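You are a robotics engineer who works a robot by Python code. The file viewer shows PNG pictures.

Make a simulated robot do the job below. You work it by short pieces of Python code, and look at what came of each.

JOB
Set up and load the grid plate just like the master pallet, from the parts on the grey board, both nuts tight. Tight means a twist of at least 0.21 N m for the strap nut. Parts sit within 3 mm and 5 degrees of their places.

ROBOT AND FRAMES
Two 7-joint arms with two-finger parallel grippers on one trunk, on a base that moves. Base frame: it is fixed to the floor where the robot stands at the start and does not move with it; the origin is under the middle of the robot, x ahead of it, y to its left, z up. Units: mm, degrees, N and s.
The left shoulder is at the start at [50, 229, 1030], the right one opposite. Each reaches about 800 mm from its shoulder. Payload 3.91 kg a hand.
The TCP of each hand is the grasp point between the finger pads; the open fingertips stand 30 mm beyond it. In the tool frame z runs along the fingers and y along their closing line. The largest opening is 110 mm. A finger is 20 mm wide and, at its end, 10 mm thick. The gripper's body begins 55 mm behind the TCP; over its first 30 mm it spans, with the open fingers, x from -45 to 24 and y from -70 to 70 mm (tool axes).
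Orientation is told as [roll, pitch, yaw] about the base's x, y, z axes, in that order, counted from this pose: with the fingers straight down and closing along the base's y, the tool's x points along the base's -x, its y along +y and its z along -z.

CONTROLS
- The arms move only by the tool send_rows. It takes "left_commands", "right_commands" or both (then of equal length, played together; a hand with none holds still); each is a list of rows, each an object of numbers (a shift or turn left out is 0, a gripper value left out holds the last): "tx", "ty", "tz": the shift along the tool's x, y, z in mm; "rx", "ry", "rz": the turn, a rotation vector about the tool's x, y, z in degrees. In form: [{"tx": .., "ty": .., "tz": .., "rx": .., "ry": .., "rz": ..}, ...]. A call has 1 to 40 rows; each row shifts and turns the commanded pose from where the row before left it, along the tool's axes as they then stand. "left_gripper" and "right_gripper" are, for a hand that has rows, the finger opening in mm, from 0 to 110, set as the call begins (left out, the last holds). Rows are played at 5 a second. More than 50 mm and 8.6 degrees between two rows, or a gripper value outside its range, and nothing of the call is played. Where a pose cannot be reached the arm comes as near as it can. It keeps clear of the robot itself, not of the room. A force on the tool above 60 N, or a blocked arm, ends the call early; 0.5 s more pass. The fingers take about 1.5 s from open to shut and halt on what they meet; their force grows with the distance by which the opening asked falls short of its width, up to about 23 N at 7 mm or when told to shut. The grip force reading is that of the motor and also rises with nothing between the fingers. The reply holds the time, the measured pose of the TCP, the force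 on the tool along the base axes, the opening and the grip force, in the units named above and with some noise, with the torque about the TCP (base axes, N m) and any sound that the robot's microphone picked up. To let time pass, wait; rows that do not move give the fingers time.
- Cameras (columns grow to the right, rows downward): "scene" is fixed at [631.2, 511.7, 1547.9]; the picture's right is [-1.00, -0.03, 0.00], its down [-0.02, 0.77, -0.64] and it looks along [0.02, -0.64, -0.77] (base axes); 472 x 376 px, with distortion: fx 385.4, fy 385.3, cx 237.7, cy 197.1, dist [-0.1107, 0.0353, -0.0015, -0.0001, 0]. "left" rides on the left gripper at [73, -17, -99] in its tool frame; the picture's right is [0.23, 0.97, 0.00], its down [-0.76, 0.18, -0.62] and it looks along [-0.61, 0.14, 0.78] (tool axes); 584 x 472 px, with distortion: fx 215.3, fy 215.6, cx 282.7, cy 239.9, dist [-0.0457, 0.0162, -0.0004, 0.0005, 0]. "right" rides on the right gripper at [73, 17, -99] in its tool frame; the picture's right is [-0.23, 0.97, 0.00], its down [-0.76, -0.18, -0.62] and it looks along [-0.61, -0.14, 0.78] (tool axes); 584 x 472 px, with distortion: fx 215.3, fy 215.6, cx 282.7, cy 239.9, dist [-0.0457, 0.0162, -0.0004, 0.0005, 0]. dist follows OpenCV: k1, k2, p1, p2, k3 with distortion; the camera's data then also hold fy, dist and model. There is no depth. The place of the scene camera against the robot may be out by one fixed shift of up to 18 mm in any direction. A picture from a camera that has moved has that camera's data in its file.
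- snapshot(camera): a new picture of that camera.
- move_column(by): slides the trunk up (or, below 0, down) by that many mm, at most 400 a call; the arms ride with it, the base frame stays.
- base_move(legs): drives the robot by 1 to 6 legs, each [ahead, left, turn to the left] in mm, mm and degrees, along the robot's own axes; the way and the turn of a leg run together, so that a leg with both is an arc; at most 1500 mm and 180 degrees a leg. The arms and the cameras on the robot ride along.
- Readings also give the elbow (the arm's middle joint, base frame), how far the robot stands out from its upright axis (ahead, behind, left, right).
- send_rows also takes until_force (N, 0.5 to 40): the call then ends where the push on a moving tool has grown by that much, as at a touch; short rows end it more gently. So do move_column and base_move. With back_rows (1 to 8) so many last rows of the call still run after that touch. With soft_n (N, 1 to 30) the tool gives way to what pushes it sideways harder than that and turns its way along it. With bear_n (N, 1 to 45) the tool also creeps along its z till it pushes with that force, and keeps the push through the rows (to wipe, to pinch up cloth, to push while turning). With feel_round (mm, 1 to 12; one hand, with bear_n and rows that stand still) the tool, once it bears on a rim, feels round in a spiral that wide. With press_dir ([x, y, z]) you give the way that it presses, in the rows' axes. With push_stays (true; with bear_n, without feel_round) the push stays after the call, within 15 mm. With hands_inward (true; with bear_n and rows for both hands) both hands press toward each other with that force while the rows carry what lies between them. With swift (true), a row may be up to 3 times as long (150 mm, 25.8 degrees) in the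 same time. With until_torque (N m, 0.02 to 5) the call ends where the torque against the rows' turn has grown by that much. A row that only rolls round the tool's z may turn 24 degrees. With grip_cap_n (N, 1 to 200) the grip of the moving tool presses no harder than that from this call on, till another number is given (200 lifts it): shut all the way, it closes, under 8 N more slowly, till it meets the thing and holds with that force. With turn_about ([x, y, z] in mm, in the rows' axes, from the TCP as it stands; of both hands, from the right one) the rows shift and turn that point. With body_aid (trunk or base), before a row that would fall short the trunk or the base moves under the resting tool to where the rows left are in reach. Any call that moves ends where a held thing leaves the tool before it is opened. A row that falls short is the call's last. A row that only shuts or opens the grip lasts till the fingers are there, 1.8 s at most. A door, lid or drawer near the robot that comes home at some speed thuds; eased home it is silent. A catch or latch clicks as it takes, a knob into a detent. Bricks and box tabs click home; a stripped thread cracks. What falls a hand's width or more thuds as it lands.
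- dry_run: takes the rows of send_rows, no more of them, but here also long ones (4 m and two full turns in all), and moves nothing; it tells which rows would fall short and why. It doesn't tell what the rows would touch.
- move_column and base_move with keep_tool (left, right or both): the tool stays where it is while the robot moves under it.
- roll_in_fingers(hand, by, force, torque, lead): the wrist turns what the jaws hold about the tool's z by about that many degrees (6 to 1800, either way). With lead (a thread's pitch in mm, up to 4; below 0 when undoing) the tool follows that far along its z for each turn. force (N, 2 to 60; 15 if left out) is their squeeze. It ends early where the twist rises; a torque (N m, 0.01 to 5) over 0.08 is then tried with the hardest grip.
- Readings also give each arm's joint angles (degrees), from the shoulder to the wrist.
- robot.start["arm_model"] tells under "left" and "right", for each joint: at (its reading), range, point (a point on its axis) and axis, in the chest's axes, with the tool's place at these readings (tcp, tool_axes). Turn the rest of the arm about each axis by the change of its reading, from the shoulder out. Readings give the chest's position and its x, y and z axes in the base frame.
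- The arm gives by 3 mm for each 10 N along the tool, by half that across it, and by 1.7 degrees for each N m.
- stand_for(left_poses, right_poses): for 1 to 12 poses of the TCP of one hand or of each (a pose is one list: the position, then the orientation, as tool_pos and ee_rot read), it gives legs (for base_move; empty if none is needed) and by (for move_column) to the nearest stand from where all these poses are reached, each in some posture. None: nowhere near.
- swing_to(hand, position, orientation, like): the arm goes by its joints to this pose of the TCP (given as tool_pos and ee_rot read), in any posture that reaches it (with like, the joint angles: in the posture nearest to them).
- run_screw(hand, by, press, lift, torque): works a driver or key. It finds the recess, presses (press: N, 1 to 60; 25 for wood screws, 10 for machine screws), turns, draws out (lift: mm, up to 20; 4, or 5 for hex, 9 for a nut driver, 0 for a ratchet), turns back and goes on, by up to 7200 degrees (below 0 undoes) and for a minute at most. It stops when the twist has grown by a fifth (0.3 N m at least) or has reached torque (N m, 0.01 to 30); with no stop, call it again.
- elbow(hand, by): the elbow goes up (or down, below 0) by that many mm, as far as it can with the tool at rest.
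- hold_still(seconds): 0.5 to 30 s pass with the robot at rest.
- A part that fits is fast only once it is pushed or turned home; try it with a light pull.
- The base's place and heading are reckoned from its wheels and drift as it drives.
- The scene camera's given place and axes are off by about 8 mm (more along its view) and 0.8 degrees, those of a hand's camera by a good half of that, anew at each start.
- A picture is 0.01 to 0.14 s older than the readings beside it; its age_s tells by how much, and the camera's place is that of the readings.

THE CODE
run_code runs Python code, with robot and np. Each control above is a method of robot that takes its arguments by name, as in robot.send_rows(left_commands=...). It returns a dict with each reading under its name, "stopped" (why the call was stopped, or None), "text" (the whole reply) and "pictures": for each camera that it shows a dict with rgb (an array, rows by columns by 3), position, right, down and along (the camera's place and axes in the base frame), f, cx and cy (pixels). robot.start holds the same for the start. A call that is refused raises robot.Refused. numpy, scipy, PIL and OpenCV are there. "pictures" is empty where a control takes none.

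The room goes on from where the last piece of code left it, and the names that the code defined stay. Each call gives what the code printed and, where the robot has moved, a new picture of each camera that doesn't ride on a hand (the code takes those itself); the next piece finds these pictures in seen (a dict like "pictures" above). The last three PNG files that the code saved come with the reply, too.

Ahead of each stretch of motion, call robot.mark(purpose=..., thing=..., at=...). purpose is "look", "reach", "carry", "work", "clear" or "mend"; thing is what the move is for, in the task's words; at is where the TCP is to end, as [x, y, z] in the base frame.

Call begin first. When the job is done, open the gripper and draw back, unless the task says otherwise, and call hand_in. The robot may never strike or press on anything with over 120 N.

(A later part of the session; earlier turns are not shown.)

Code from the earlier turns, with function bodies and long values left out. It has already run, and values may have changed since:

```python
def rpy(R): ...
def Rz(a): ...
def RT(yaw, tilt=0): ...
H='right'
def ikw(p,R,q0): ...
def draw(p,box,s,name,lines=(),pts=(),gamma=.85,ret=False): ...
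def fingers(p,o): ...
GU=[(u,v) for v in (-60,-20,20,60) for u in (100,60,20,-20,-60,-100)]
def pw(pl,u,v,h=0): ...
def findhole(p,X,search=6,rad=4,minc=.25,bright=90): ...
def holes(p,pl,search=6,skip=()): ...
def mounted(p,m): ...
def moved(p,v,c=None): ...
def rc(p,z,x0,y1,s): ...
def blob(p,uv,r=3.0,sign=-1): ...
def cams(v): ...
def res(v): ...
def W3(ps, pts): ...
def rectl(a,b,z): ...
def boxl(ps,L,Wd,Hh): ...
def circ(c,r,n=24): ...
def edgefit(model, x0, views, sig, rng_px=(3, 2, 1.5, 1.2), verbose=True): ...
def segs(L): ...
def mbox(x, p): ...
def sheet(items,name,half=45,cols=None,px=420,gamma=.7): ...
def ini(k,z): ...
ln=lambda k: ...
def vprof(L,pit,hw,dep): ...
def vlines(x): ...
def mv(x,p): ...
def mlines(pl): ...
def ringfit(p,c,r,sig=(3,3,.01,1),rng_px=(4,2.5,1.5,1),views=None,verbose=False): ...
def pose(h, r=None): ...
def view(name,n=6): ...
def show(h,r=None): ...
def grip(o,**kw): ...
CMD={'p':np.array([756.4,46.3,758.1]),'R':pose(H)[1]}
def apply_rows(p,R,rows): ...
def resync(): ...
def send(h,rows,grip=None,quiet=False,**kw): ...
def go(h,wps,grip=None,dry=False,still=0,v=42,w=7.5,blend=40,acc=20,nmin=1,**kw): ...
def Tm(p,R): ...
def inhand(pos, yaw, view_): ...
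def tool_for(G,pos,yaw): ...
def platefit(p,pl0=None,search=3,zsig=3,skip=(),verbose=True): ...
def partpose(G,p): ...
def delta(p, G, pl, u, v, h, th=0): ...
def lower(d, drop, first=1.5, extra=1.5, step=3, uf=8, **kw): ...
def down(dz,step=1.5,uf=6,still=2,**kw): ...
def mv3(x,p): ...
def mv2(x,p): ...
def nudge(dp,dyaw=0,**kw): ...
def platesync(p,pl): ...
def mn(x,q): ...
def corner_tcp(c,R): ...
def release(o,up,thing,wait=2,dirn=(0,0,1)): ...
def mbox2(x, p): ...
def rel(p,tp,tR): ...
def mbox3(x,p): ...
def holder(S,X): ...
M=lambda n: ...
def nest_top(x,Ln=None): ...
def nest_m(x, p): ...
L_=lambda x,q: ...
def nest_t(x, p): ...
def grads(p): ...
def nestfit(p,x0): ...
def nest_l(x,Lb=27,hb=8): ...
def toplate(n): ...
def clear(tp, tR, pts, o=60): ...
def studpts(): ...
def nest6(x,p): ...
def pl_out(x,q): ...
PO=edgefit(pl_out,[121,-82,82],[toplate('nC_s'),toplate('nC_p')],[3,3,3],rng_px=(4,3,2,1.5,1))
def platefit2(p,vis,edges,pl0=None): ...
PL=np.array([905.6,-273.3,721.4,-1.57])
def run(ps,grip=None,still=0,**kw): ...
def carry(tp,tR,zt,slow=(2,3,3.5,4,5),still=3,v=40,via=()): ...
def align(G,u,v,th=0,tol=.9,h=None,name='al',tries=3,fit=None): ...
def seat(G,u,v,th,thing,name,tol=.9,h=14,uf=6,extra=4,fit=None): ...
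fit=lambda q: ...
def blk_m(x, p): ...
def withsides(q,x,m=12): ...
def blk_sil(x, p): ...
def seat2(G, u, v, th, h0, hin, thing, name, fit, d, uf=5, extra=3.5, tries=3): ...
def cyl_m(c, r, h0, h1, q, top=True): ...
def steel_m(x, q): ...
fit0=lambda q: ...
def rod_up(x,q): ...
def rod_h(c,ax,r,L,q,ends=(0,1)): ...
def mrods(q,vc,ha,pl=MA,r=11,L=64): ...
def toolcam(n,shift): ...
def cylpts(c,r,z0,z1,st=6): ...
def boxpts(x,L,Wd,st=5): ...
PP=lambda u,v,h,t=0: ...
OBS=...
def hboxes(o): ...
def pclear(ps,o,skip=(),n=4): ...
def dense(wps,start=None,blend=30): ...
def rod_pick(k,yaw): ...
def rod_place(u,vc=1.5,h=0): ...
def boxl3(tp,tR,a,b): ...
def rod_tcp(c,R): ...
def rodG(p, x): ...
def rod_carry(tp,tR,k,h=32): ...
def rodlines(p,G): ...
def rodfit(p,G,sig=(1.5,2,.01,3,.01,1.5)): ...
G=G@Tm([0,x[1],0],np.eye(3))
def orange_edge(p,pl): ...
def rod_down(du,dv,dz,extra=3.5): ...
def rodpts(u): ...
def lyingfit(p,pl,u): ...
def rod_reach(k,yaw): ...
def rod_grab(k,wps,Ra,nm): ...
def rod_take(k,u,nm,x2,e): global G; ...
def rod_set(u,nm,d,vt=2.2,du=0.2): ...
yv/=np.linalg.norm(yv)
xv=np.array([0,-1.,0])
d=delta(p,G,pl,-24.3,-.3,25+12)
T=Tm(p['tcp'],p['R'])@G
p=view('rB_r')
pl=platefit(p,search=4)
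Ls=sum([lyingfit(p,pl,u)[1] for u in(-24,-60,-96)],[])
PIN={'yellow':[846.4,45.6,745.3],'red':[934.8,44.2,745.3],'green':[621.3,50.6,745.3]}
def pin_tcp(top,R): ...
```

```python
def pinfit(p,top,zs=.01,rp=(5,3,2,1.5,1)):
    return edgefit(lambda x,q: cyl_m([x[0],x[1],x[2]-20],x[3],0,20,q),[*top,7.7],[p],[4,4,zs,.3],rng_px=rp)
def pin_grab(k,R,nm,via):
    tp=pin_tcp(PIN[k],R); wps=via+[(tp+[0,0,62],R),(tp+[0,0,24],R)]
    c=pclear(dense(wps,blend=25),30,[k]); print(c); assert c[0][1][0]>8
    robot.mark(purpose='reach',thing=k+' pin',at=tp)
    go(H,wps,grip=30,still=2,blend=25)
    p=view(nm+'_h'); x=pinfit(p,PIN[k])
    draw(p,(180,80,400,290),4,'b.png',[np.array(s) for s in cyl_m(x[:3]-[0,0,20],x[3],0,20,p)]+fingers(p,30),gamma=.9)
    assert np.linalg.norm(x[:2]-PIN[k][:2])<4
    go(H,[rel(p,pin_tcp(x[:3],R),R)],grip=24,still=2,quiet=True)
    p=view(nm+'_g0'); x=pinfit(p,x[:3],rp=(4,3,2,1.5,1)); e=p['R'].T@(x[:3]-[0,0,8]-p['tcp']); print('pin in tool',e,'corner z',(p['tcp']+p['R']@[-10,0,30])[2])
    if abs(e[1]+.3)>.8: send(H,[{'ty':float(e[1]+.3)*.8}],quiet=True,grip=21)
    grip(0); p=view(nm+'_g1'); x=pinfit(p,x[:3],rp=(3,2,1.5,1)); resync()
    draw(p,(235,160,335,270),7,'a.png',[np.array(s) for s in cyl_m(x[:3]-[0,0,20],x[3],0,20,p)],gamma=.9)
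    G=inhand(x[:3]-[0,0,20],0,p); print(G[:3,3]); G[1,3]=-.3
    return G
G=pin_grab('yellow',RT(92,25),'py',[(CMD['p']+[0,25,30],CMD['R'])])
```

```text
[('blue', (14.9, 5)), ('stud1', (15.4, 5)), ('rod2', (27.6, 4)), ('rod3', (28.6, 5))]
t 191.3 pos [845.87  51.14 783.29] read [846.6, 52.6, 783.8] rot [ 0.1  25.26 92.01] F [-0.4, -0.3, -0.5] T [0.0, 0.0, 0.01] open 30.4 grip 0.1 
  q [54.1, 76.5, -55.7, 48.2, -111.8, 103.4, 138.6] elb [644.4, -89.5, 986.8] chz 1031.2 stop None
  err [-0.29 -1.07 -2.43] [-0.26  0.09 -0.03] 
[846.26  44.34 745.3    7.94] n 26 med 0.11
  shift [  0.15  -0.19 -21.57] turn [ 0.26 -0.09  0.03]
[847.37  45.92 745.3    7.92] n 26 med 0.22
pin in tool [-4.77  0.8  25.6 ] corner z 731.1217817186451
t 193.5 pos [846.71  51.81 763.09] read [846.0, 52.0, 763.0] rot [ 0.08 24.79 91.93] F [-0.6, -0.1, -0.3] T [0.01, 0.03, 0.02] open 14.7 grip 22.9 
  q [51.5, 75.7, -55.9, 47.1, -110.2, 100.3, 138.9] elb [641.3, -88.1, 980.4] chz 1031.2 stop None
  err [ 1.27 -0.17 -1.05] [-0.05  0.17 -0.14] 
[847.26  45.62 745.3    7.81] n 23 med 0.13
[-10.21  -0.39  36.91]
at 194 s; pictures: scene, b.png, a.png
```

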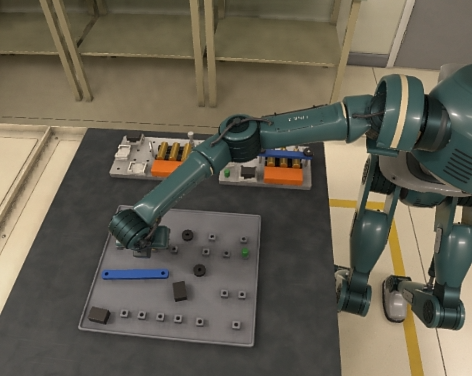

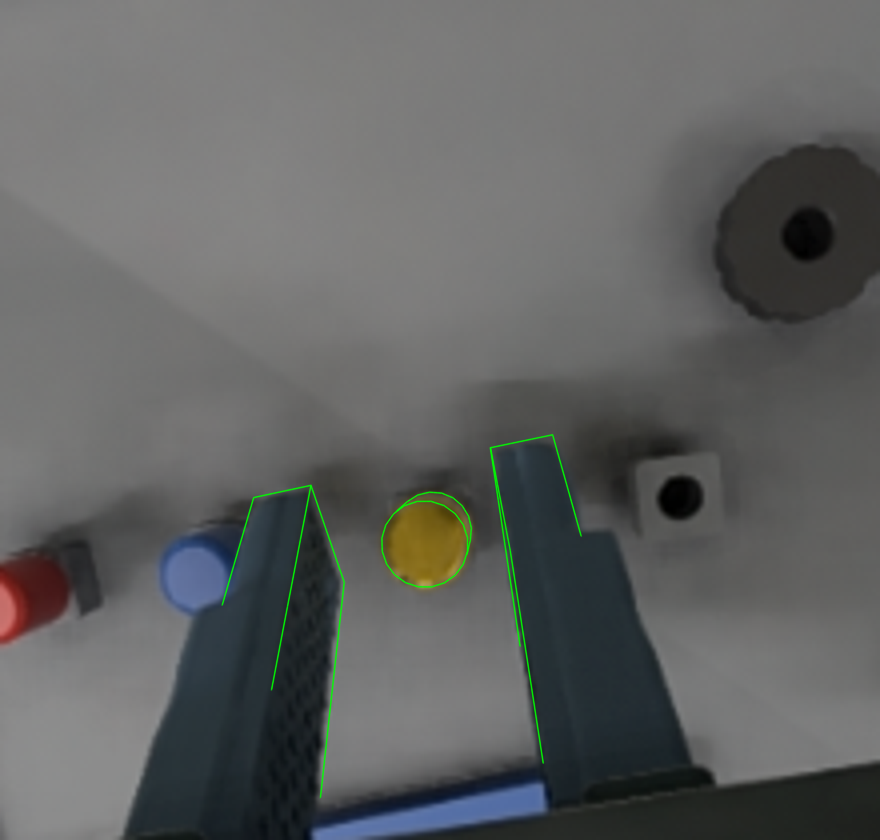

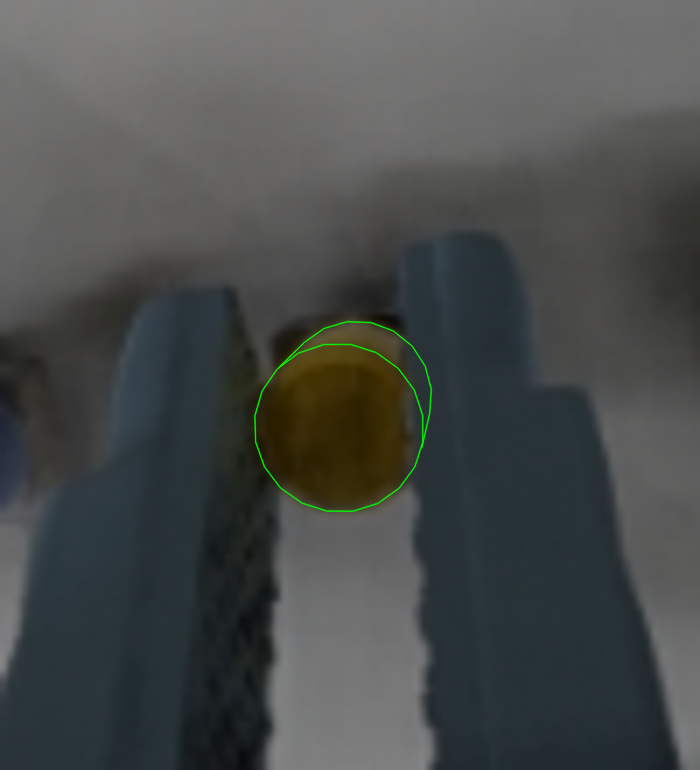

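```python
def pin_carry(k,G,u,v,th,nm,h=24):
    tp,tR=tool_for(G,pw(PL,u,v,0),th); c=pclear([(tp+[0,0,z],tR) for z in range(0,60,6)],21,[k]); print(c); assert c[0][1][0]>3
    robot.mark(purpose='carry',thing=k+' pin',at=tp)
    carry(tp+[0,0,h],tR,842)
    p=view(nm+'_p'); pl=platefit(p,search=4); b,yw=partpose(G,p); print(b,list(p['holes']))
    x=pinfit(p,b+[0,0,20],rp=(2,1.5,1))
    draw(p,(120,80,480,300),4,'a.png',[circ(pw(pl,a,b_),4) for a,b_ in GU]+[(np.array(s),(255,0,255)) for s in cyl_m(b,7.8,0,20,p)],gamma=.9)
    return p,pl,yw-pl[3]
p,pl,th_=pin_carry('yellow',G,-60,-60,-6,'py',h=18)
```

```text
[('steel', (5.2, 2)), ('rod1', (13.0, 2)), ('rod2', (13.3, 2)), ('table', (13.8, 4))]
t 198.4 pos [ 844.92 -326.31  776.91] read [844.2, -326.0, 775.4] rot [-0.11 24.86 86.09] F [0.8, 0.4, -0.6] T [0.03, 0.01, -0.01] open 14.6 grip 23.5 
  q [62.8, 122.0, -109.4, 66.9, -81.2, 69.4, 119.5] elb [590.7, -295.9, 1095.1] chz 1031.7 stop None
  err [ 0.75 -0.89 -0.28] [-0.09 -0.16  0.25] 
plate [ 907.5  -273.86  721.46   -1.76] n 3 med px 0.02
[ 844.86 -332.58  739.13] [(20, -60), (60, -20), (20, -20)]
[ 844.59 -332.51  759.13    7.88] n 20 med 0.12
at 198 s; pictures: scene, a.png
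```

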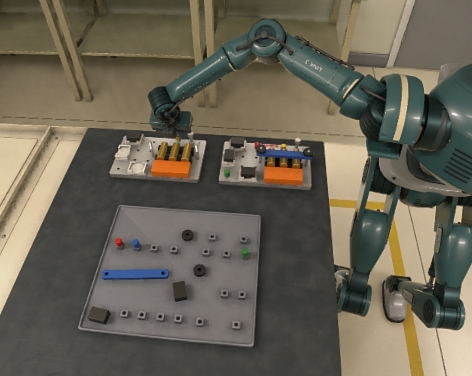

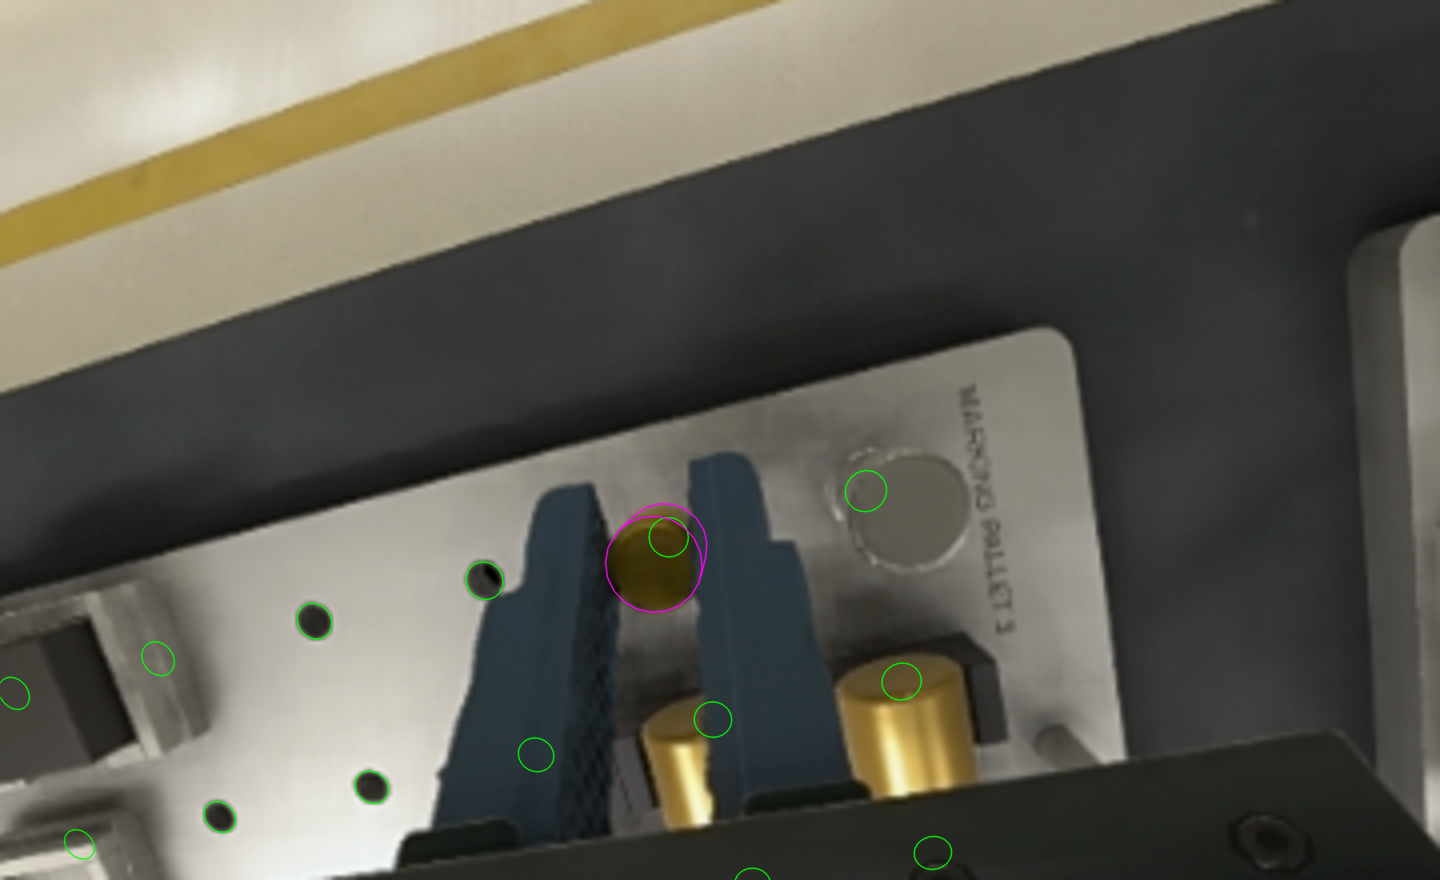

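```python
UM=edgefit(lambda x,q: segs([pw(PL,x[0],-72),pw(PL,x[0],-30)]),[-141],[toplate('vB_p4'),toplate('sp_r'),toplate('rA_r')],[3],rng_px=(4,3,2,1.5,1))[0]
VIS=[(20,-60),(60,-20),(20,-20),(-20,-60)]; EDG=[((-125,PO[1]),(60,PO[1])),((UM,-72),(UM,-20))]
pl=fit(p); d=delta(p,G,pl,-60,-60,0,th_)
p,pl,left=seat2(G,-60,-60,th_,0,8,'yellow pin','py',fit,d,tries=2)
draw(p,(150,100,420,290),5,'a.png',[],gamma=.9)
```

```text
[-142.11] n 35 med 0.07
[ 907.54 -273.99  721.4    -1.68] n 179 med 0.12
  shift [  1.04   0.31 -17.72] turn [0.09 0.17 0.08]
[ 906.38 -273.05  722.66   -1.56] n 184 med 0.12
  shift [ -0.55  -0.21 -11.08] turn [-0.34  0.01  0.14]
[ 905.17 -274.58  722.35   -1.5 ] n 184 med 0.12
  shift [-0.09  0.49 -9.15] turn [0.14 0.16 0.13]
  try 0 stopped F [-0.3, 1.0, 2.5] left 9.1
[ 906.24 -274.12  721.32   -1.49] n 194 med 0.12
  shift [-0.09 -0.31  0.54] turn [0.17 0.15 0.09]
  try 1 stopped F [-1.2, 0.3, 0.5] left -0.5
at 202 s; pictures: scene, a.png
```

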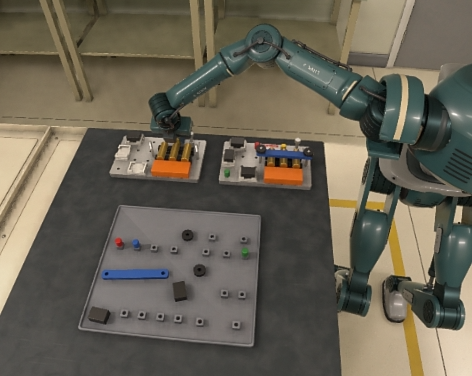

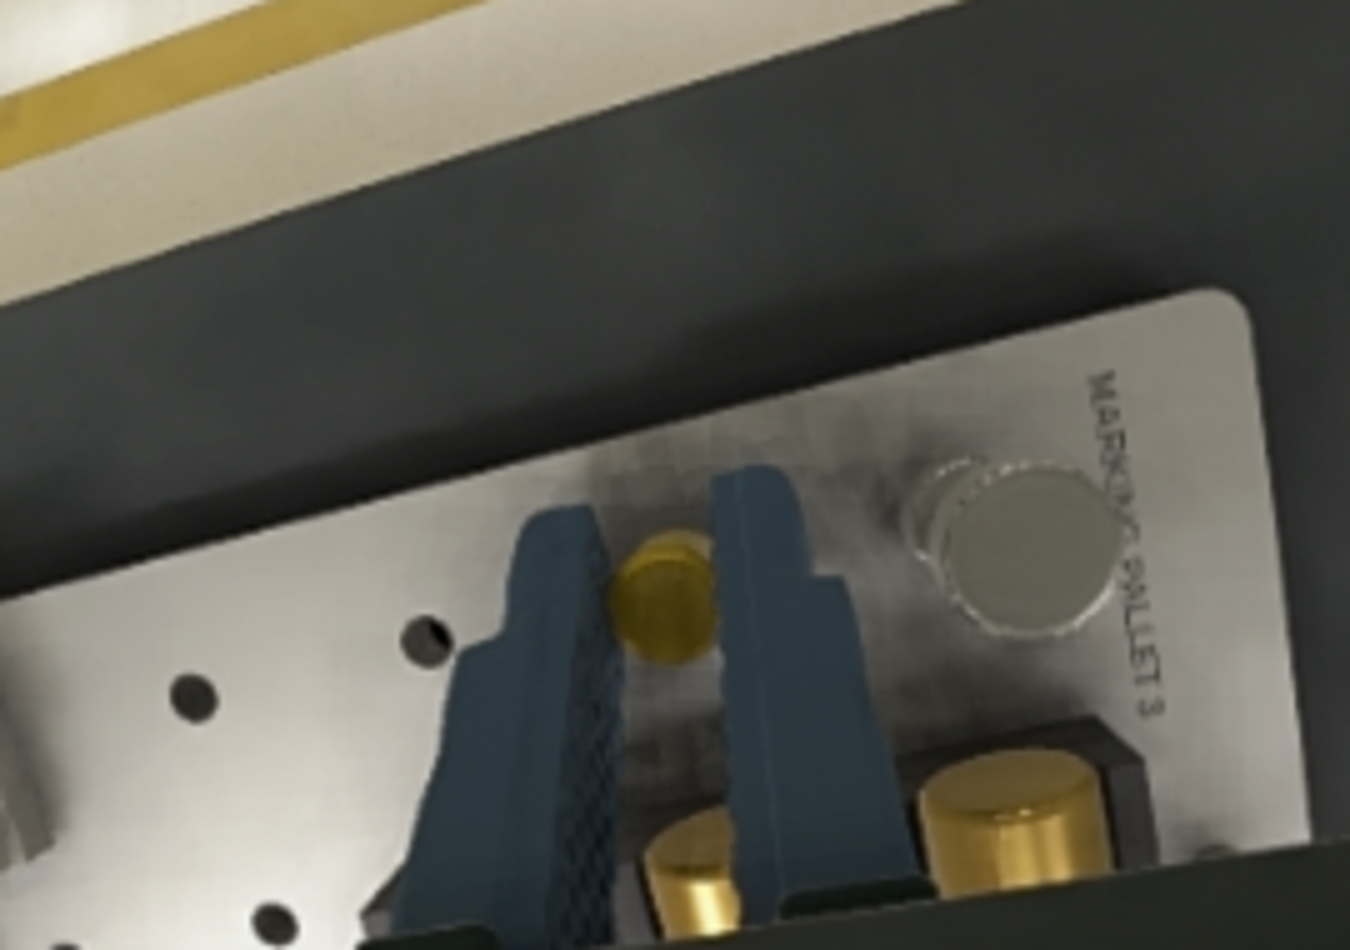

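```python
release(21,34,'yellow pin')
OBS['yellow']=cylpts(pw(PL,-60,-60),8,721,741.5)
p=view('py_r'); pl=fit(p); platesync(p,pl); x=pinfit(p,pw(pl,-60,-60,20),rp=(2,1.5,1)); print('yellow in plate frame',Rz(-pl[3])@(x[:3]-pl[:3]))
G=pin_grab('red',RT(176,25),'pr',[(CMD['p']+[3,10,52],CMD['R'])])
```

```text
[ 905.24 -274.67  721.54   -1.62] n 163 med 0.12
  synced [ 844.49 -325.48  792.31]
[ 844.11 -332.14  741.54    7.32] n 22 med 0.13
yellow in plate frame [-59.48 -59.18  20.  ]
[('steel', (7.4, 4)), ('yellow', (28.2, 4)), ('rod1', (28.8, 4)), ('rod2', (29.8, 4))]
Traceback (most recent call last):
  File "code94", line 5, in <module>
    G=pin_grab('red',RT(176,25),'pr',[(CMD['p']+[3,10,52],CMD['R'])])
  File "code91", line 6, in pin_grab
    c=pclear(dense(wps,blend=25),30,[k]); print(c); assert c[0][1][0]>8
                                                           ^^^^^^^^^^^^
AssertionError
at 204 s; pictures: scene
```

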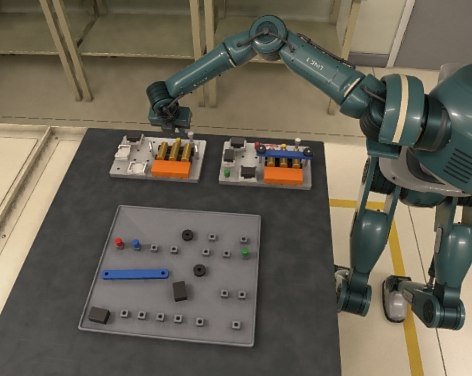

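```python
def pin_grab(k,R,nm,via):
    tp=pin_tcp(PIN[k],R); wps=via+[(tp+[0,0,62],R),(tp+[0,0,24],R)]
    c=pclear(dense(wps,blend=25),30,[k]); print(c); assert c[0][1][0]>6
    robot.mark(purpose='reach',thing=k+' pin',at=tp)
    go(H,wps,grip=30,still=2,blend=25)
    p=view(nm+'_h'); x=pinfit(p,PIN[k])
    draw(p,(180,80,400,290),4,'b.png',[np.array(s) for s in cyl_m(x[:3]-[0,0,20],x[3],0,20,p)]+fingers(p,30),gamma=.9)
    assert np.linalg.norm(x[:2]-PIN[k][:2])<4
    go(H,[rel(p,pin_tcp(x[:3],R),R)],grip=24,still=2,quiet=True)
    p=view(nm+'_g0'); x=pinfit(p,x[:3],rp=(4,3,2,1.5,1)); e=p['R'].T@(x[:3]-[0,0,8]-p['tcp']); print('pin in tool',e,'corner z',(p['tcp']+p['R']@[-10,0,30])[2])
    if abs(e[1]+.3)>1.2: send(H,[{'ty':float(e[1]+.3)*.8}],quiet=True,grip=21)
    grip(0); p=view(nm+'_g1'); x=pinfit(p,x[:3],rp=(3,2,1.5,1)); resync()
    draw(p,(235,160,335,270),7,'a.png',[np.array(s) for s in cyl_m(x[:3]-[0,0,20],x[3],0,20,p)],gamma=.9)
    G=inhand(x[:3]-[0,0,20],0,p); print(G[:3,3]); G[1,3]=-.3
    return G
G=pin_grab('red',RT(176,25),'pr',[(CMD['p']+[3,10,52],CMD['R'])])
```

```text
[('steel', (7.4, 4)), ('yellow', (28.2, 4)), ('rod1', (28.8, 4)), ('rod2', (29.8, 4))]
t 207.9 pos [930.57  44.68 787.4 ] read [930.8, 45.9, 785.7] rot [  0.16  24.97 176.26] F [0.3, -0.8, -0.2] T [-0.01, -0.02, -0.01] open 29.6 grip 0.1 
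  q [48.3, 92.3, -66.7, 60.9, -102.3, 61.5, 62.1] elb [647.7, -156.4, 1032.4] chz 1031.5 stop None
  err [2.37 0.02 1.67] [-0.14  0.05  0.19] 
[935.51  43.83 745.3    8.  ] n 28 med 0.16
  shift [ -1.65  -0.39 -25.68] turn [ 0.14 -0.04 -0.19]
[936.23  43.99 745.3    7.24] n 24 med 0.17
pin in tool [-2.1  -0.74 23.24] corner z 727.8384393801663
t 209.4 pos [928.28  43.93 759.06] read [928.2, 44.8, 758.7] rot [ -0.02  24.93 175.69] F [0.0, 0.2, -0.2] T [-0.01, -0.01, 0.06] open 16.4 grip 22.8 
  q [45.9, 90.8, -68.8, 60.0, -101.3, 57.5, 64.1] elb [647.7, -153.1, 1027.4] chz 1031.5 stop None
  err [ 1.73 -0.34 -0.98] [-0.12  0.11 -0.12] 
[935.22  43.89 745.3    7.89] n 24 med 0.21
[-7.96 -0.46 33.53]
at 209 s; pictures: scene, b.png, a.png
```

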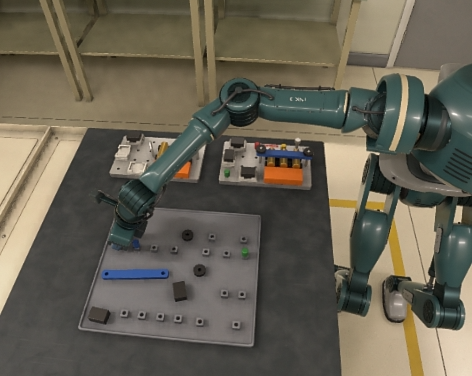

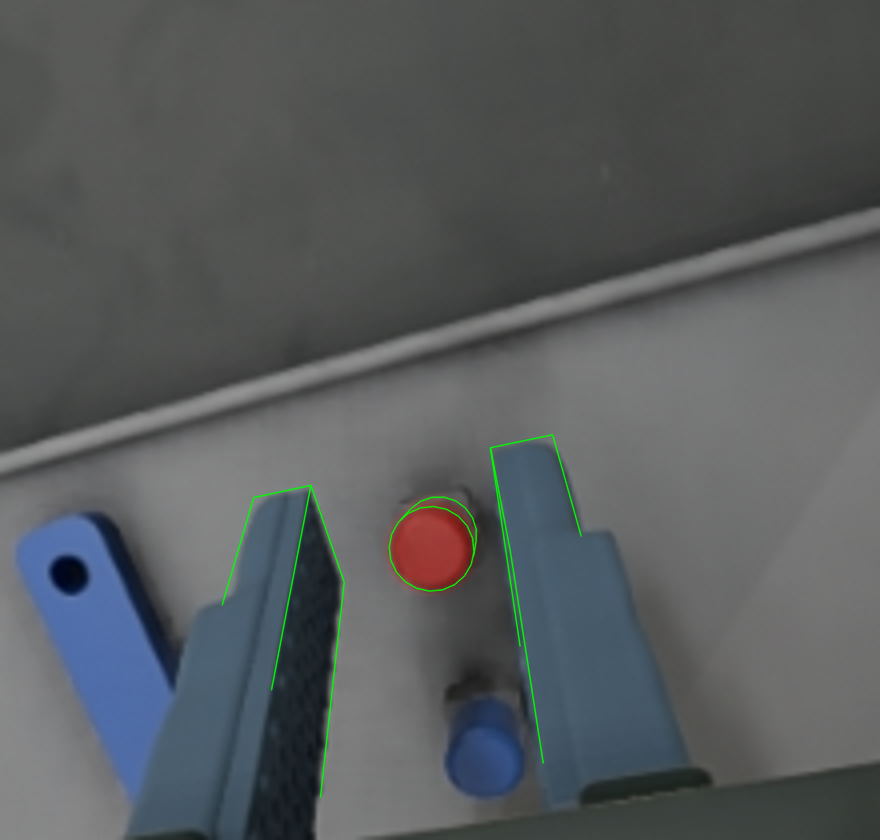

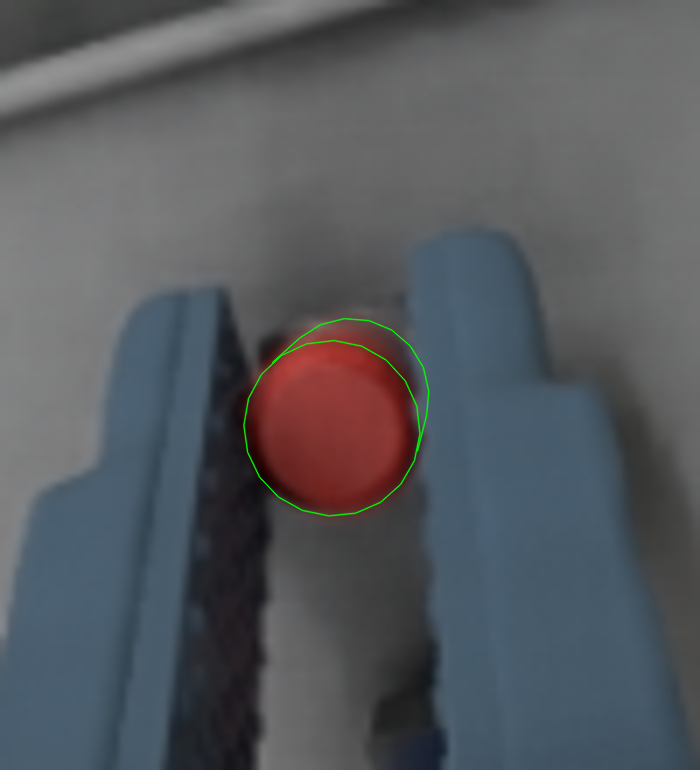

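```python
robot.mark(purpose='carry',thing='red pin',at=pin_tcp(pw(PL,20,-60,20),CMD['R']))
run([(CMD['p']+[0,0,z],CMD['R']) for z in (2,5,8.5,12.5,17)],until_force=12)
p=view('pr_l'); b,yw=partpose(G,p); print(b)
x=pinfit(p,b+[0,0,20],rp=(3,2,1.5,1))
draw(p,(235,160,335,270),7,'a.png',[np.array(s) for s in cyl_m(x[:3]-[0,0,20],x[3],0,20,p)],gamma=.9)
```

```text
t 210.8 pos [929.19  44.98 776.2 ] read [928.8, 45.3, 776.7] rot [  0.2   24.92 175.61] F [-0.1, 0.0, -0.1] T [0.02, 0.01, -0.04] open 14.6 grip 22.9 
  q [47.0, 92.0, -67.1, 61.2, -102.1, 60.2, 63.7] elb [646.8, -157.7, 1032.3] chz 1031.5 stop None
  err [0.91 1.05 0.14] [-0.2   0.02 -0.17] 
[936.1   44.63 742.44]
[935.61  44.7  762.44   7.72] n 18 med 0.08
at 211 s; pictures: scene, a.png
```

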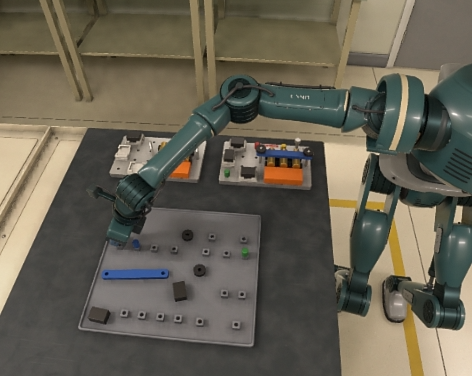

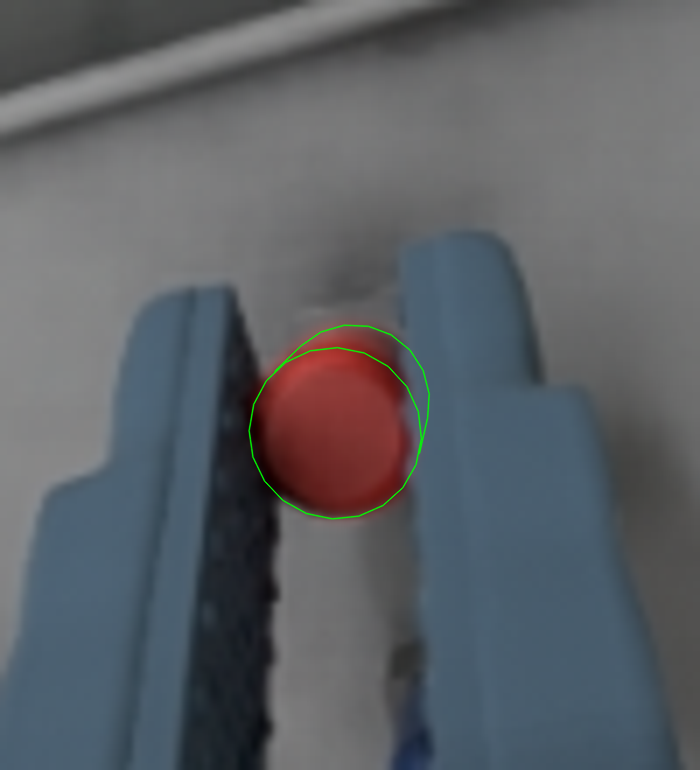

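```python
G=inhand(x[:3]-[0,0,20],0,p); G[1,3]=-.3; print(G[:3,3])
tp,tR=tool_for(G,pw(PL,20,-60,0),2); print(tp,rpy(tR))
c=pclear([(tp+[0,0,z],tR) for z in range(0,60,6)],21,['red']); print(c)
robot.mark(purpose='carry',thing='red pin',at=tp)
assert c[0][1][0]>3
carry(tp+[0,0,21],tR,842,slow=())
p=view('pr_p'); pl=platefit(p,search=4); b,yw=partpose(G,p); print(b,list(p['holes']),pl)
x=pinfit(p,b+[0,0,20],rp=(2,1.5,1)); th_=yw-pl[3]
draw(p,(120,80,480,300),4,'a.png',[circ(pw(pl,a,b_),4) for a,b_ in GU]+[(np.array(s),(255,0,255)) for s in cyl_m(b,7.8,0,20,p)],gamma=.9)
```

```text
[-8.4  -0.3  33.32]
[ 917.52 -333.74  755.16] [  0.2   24.92 177.61]
[('table', (10.3, 5)), ('flats', (14.7, 3)), ('rod3', (17.7, 3)), ('n1', (20.4, 5))]
t 214.9 pos [ 918.18 -332.53  775.83] read [918.0, -330.8, 775.6] rot [  0.21  24.87 177.8 ] F [0.5, 0.5, 0.2] T [0.01, 0.02, -0.02] open 14.6 grip 22.8 
  q [80.7, 131.0, -112.1, 61.3, -75.4, 43.6, 12.7] elb [556.2, -348.3, 1055.0] chz 1031.1 stop None
  err [ 0.66  1.22 -0.34] [-0.    0.05  0.19] 
plate [ 906.77 -272.99  721.03   -1.6 ] n 4 med px 0.04
[ 924.57 -332.59  742.06] [(60, -20), (60, 20), (20, 20), (100, 60)] [ 906.77 -272.99  721.03   -1.6 ]
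[ 924.69 -332.76  762.06    7.81] n 24 med 0.17
at 215 s; pictures: scene, a.png
```

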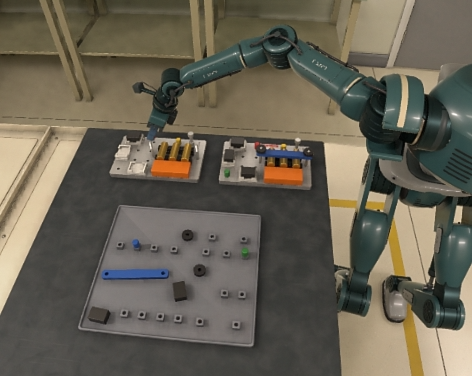

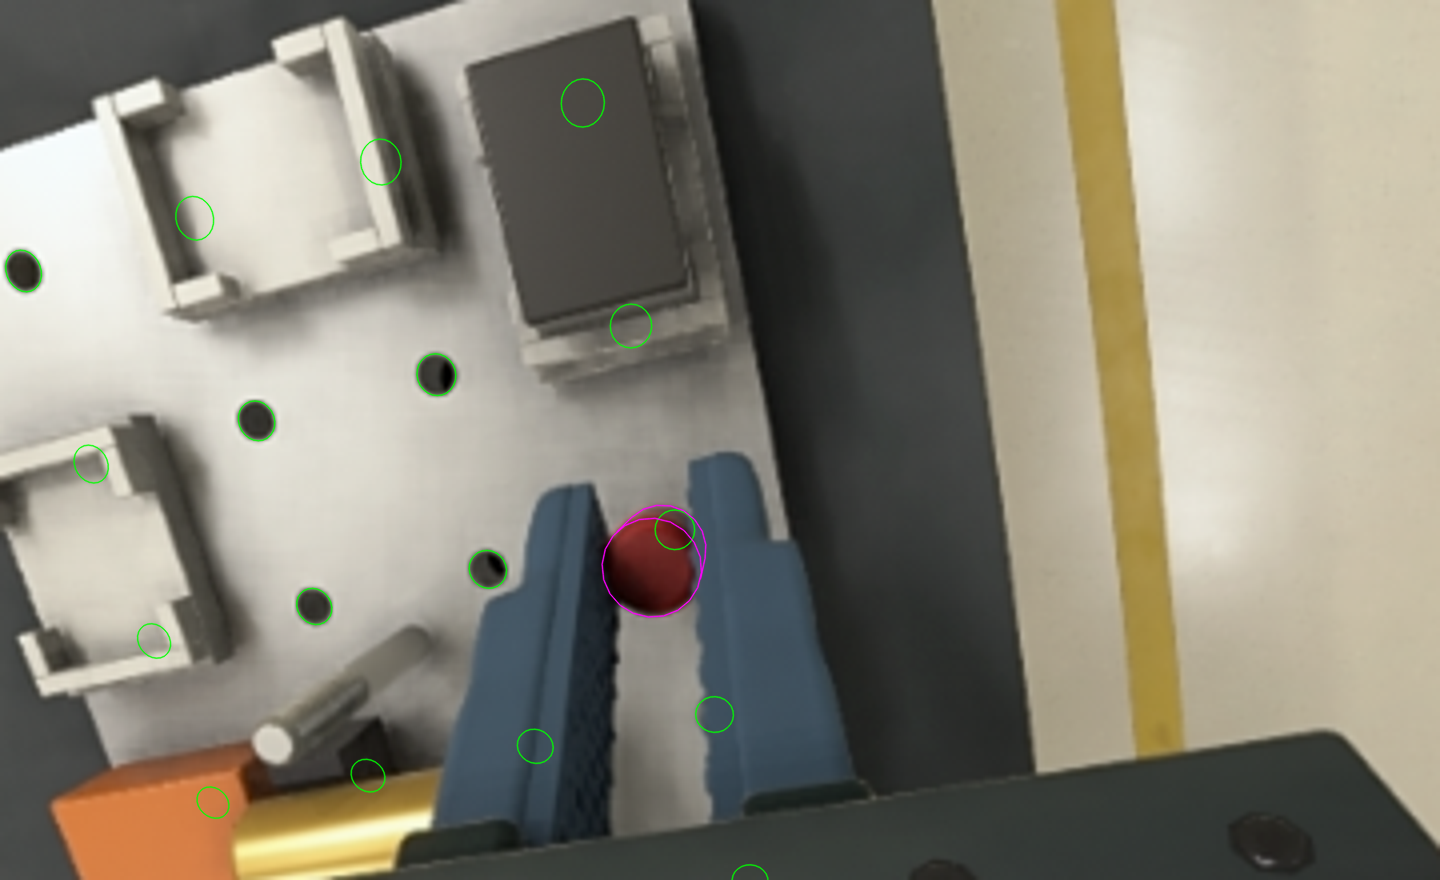

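```python
VIS=[(60,-20),(60,20),(20,20),(20,-20),(100,60)]
EDG=[((45,PO[1]),(118,PO[1])),((PO[0],30),(PO[0],55)),((PO[0],-38),(PO[0],-28))]
pl,sg=platefit2(p,VIS,EDG); print(pl)
draw(p,(120,60,400,300),5,'a.png',sg,gamma=.9)
d=delta(p,G,pl,20,-60,0,th_)
```

```text
[ 906.73 -272.99  721.1    -1.64] n 116 med 0.13
[ 906.73 -272.99  721.1    -1.64]
  shift [  0.41  -0.95 -20.97] turn [ 0.   -0.06 -0.04]
at 215 s; pictures: a.png
```

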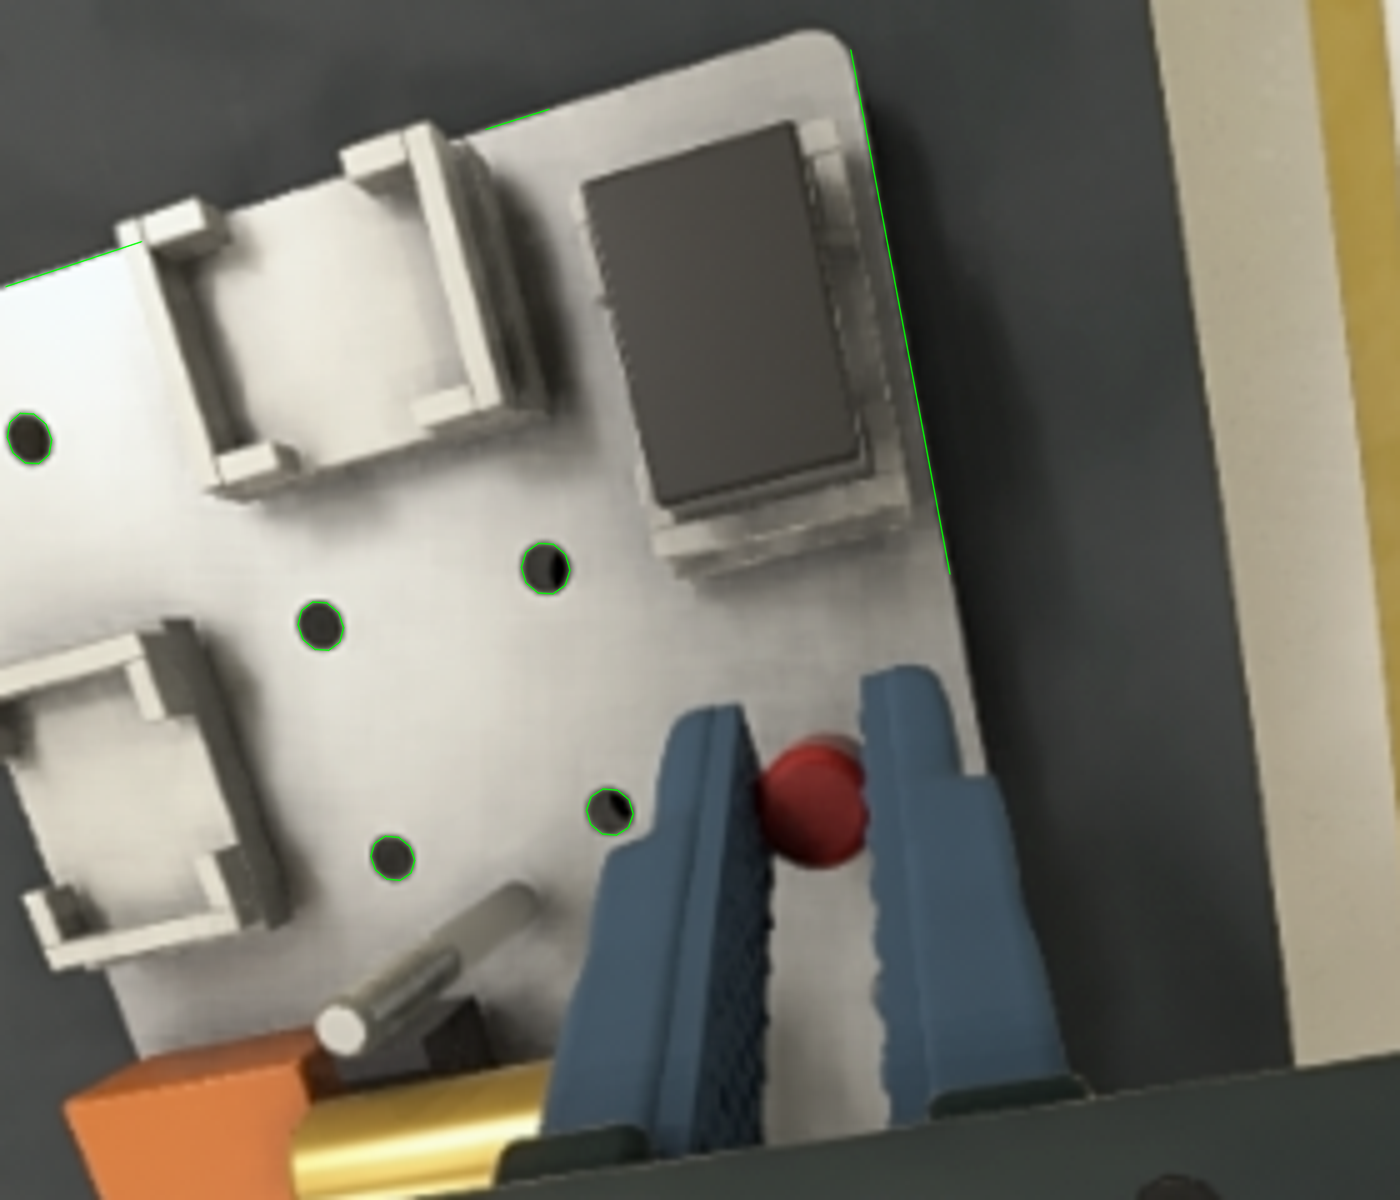

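```python
p,pl,left=seat2(G,20,-60,th_,0,8,'red pin','pr',fit,d,tries=2)
b,yw=partpose(G,p); x=pinfit(p,b+[0,0,20],rp=(2,1.5,1)); print(toplate(pl,x[:3]) if True else 0)
show(H)
draw(p,(180,100,400,300),5,'a.png',[np.array(s) for s in cyl_m(pw(pl,20,-60),7.8,0,20,p)],gamma=.9)
```

```text
[ 905.1  -272.85  720.87   -1.55] n 121 med 0.13
  shift [ -1.2   -0.06 -11.61] turn [ 0.05 -0.11 -0.01]
[ 906.7  -273.    721.78   -1.57] n 125 med 0.13
  shift [ 0.57  0.61 -0.  ] turn [-0.2   0.54  0.09]
  try 0 stopped F [0.7, 0.3, 1.2] left 0.0
[ 925.32 -334.24  741.85    7.53] n 20 med 0.16
Traceback (most recent call last):
  File "code102", line 3, in <module>
    b,yw=partpose(G,p); x=pinfit(p,b+[0,0,20],rp=(2,1.5,1)); print(toplate(pl,x[:3]) if True else 0)
                                                                   ~~~~~~~^^^^^^^^^^
TypeError: toplate() takes 1 positional argument but 2 were given
at 218 s; pictures: scene
```

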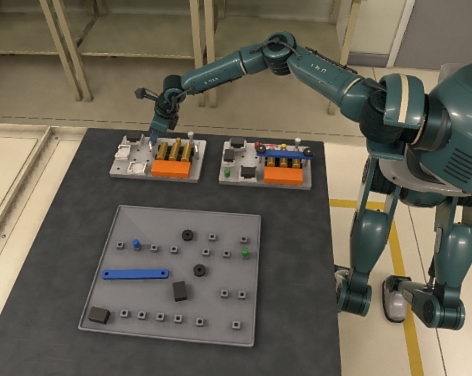

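```python
tpl=lambda pl,X: Rz(-pl[3])@(np.array(X[:3])-pl[:3])
print(tpl(pl,x)); show(H)
draw(p,(200,120,380,290),6,'a.png',[np.array(s) for s in cyl_m(pw(pl,20,-60),7.8,0,20,p)],gamma=.9)
```

```text
[ 20.28 -60.7   20.07]
t 217.7 pos [ 918.06 -334.08  755.54] read [918.3, -333.9, 755.2] rot [ -0.04  25.46 177.64] F [0.7, 0.3, 1.2] T [0.03, -0.04, 0.01] open 14.6 grip 22.8 
  q [86.2, 130.9, -115.0, 59.9, -78.8, 42.6, 12.9] elb [554.6, -346.5, 1035.5] chz 1031.9 stop stopped in row 8 (right hand): the force on the tool changed by as much as was asked; the commanded pose now lies on the row's line, as far along as the tool got
  NOTE ["stopped in row 8 (right hand): the force on the tool changed by as much as was asked; the commanded pose now lies on the row's line, as far along as the tool got"]
at 218 s; pictures: a.png
```

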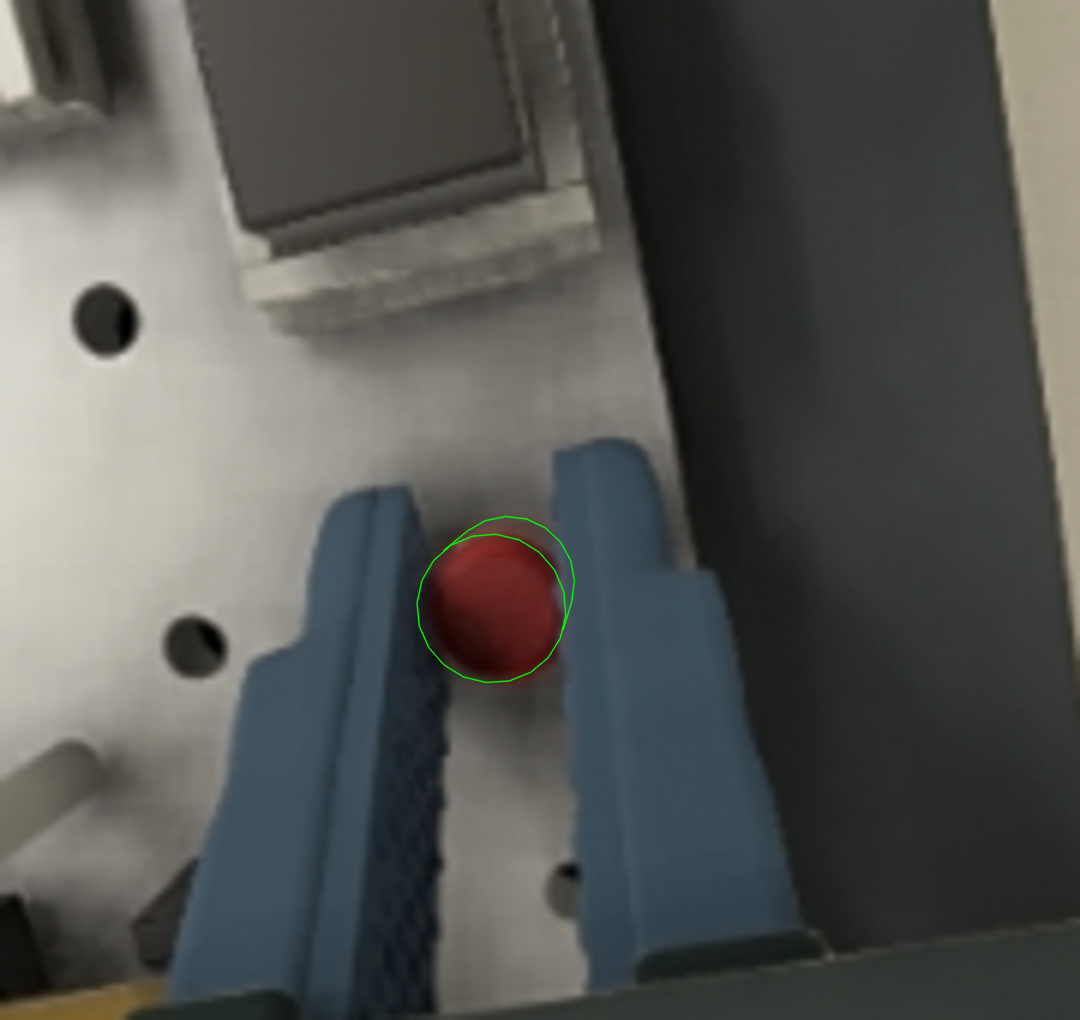

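```python
release(22,34,'red pin')
p=view('pr_r'); pl=fit(p); x=pinfit(p,pw(pl,20,-60,20),rp=(2,1.5,1)); print('red at',tpl(pl,x))
draw(p,(200,120,380,290),5,'a.png',[np.array(s) for s in cyl_m(pw(pl,20,-60),7.8,0,20,p)],gamma=.9)
OBS['red']=cylpts(pw(PL,20,-60),8,PL[2],PL[2]+20)
def pin_tcp(top,R):
    dr=R[:,2]*[1,1,0]; dr/=np.linalg.norm(dr); return corner_tcp(np.array(top)-3*dr-[0,0,13.5],R)
show(H)
for yaw in (180,195,210):
  for tilt in (28,):
    R=RT(yaw,tilt); tp=pin_tcp(PIN['green'],R); wps=[(np.array([*CMD['p'][:2],842]),CMD['R']),(tp+[0,0,85],R),(tp+[0,0,24],R),(tp,R)]
    print(yaw,tilt,tp,pclear(dense(wps,blend=25),30,['green'])); go(H,wps,dry=True,blend=25)
```

```text
[ 905.35 -273.06  721.91   -1.53] n 106 med 0.13
[ 923.57 -334.25  741.91    7.85] n 29 med 0.08
red at [ 19.86 -60.68  20.  ]
t 219.4 pos [ 917.35 -333.19  789.97] read [918.1, -333.1, 788.1] rot [  0.    25.37 177.74] F [0.8, 0.7, -0.2] T [-0.06, -0.01, 0.0] open 21.7 grip 0.0 
  q [81.0, 132.2, -109.3, 62.1, -77.6, 45.5, 13.3] elb [551.4, -348.3, 1056.1] chz 1031.9 stop None
180 28 [613.05  50.6  762.98] [('table', (18.1, 4)), ('red', (25.6, 5)), ('stud1', (27.5, 3)), ('n1', (32.1, 5))]
17 every row is in reach
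195 28 [613.33  48.46 762.98] [('table', (17.8, 5)), ('red', (25.6, 5)), ('stud1', (27.5, 3)), ('n1', (32.1, 5))]
17 every row is in reach
210 28 [614.15  46.47 762.98] [('table', (18.0, 4)), ('red', (25.6, 5)), ('stud1', (27.5, 3)), ('n1', (32.1, 5))]
17 every row is in reach
at 219 s; pictures: scene, a.png
```

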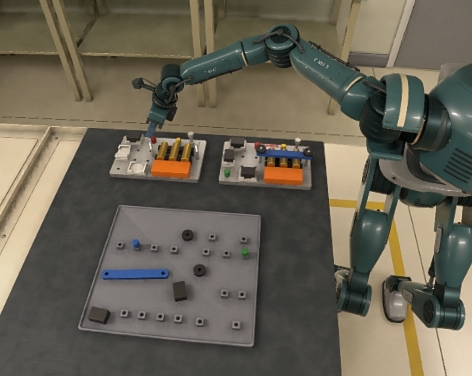

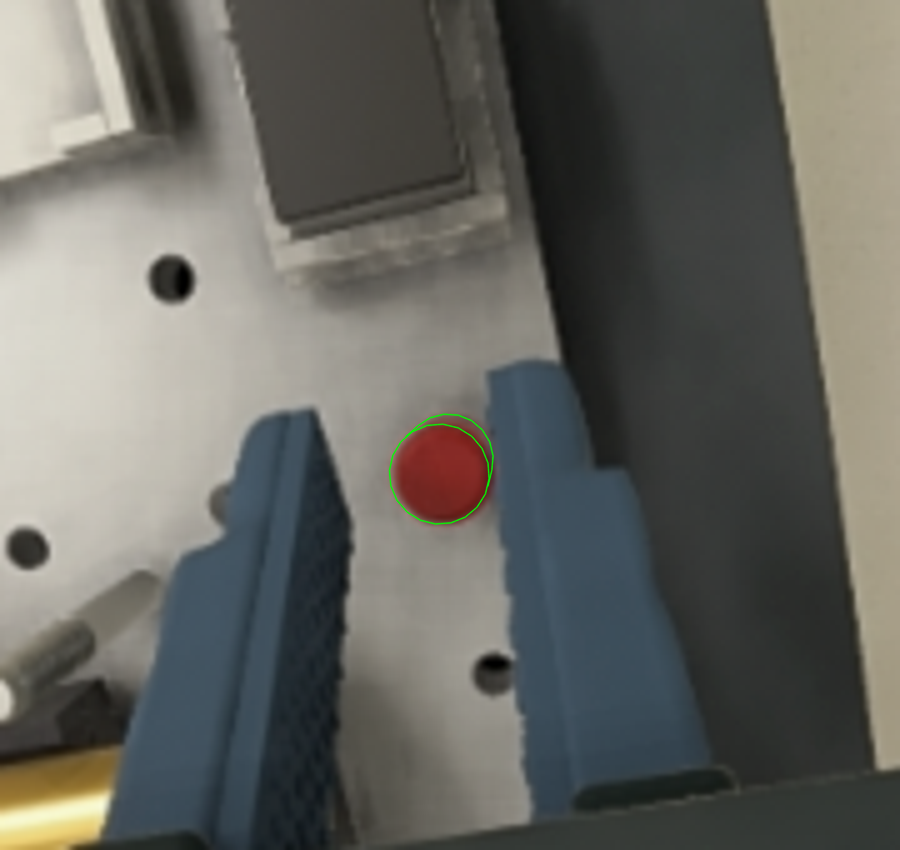

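```python
G=pin_grab('green',RT(190,28),'pg',[(np.array([*CMD['p'][:2],842]),CMD['R'])])
```

```text
[('red', (25.6, 5)), ('stud1', (27.5, 3)), ('n1', (32.1, 5)), ('flats', (34.0, 5))]
t 223.1 pos [610.59  47.67 786.37] read [611.4, 50.7, 786.5] rot [   0.25   27.64 -170.  ] F [-0.3, 0.0, 0.1] T [-0.01, 0.03, 0.01] open 29.6 grip 0.0 
  q [51.7, 106.6, -76.8, 138.1, -128.2, 77.1, 115.8] elb [628.4, -217.4, 1078.9] chz 1032.0 stop None
  err [-2.57 -1.49 -0.61] [-0.28  0.32 -0.12] 
[621.87  50.37 745.3    7.18] n 26 med 0.13
  shift [  3.15   1.27 -23.39] turn [ 0.28 -0.32  0.12]
[621.5   50.05 745.3    8.94] n 33 med 0.18
pin in tool [-7.97  2.27 25.86] corner z 732.6990309622913
t 225.4 pos [615.81  48.78 762.92] read [617.3, 48.4, 762.0] rot [  -0.18   28.14 -169.75] F [0.1, -0.4, 0.7] T [-0.03, -0.02, -0.02] open 14.7 grip 22.3 
  q [49.4, 104.9, -80.0, 136.0, -133.3, 73.7, 118.2] elb [632.7, -209.6, 1071.8] chz 1032.0 stop None
  err [-0.87  0.37 -0.66] [-0.1   0.2   0.21] 
[621.06  49.76 745.3    7.99] n 16 med 0.08
[-13.04   0.08  35.69]
at 225 s; pictures: scene, b.png, a.png
```

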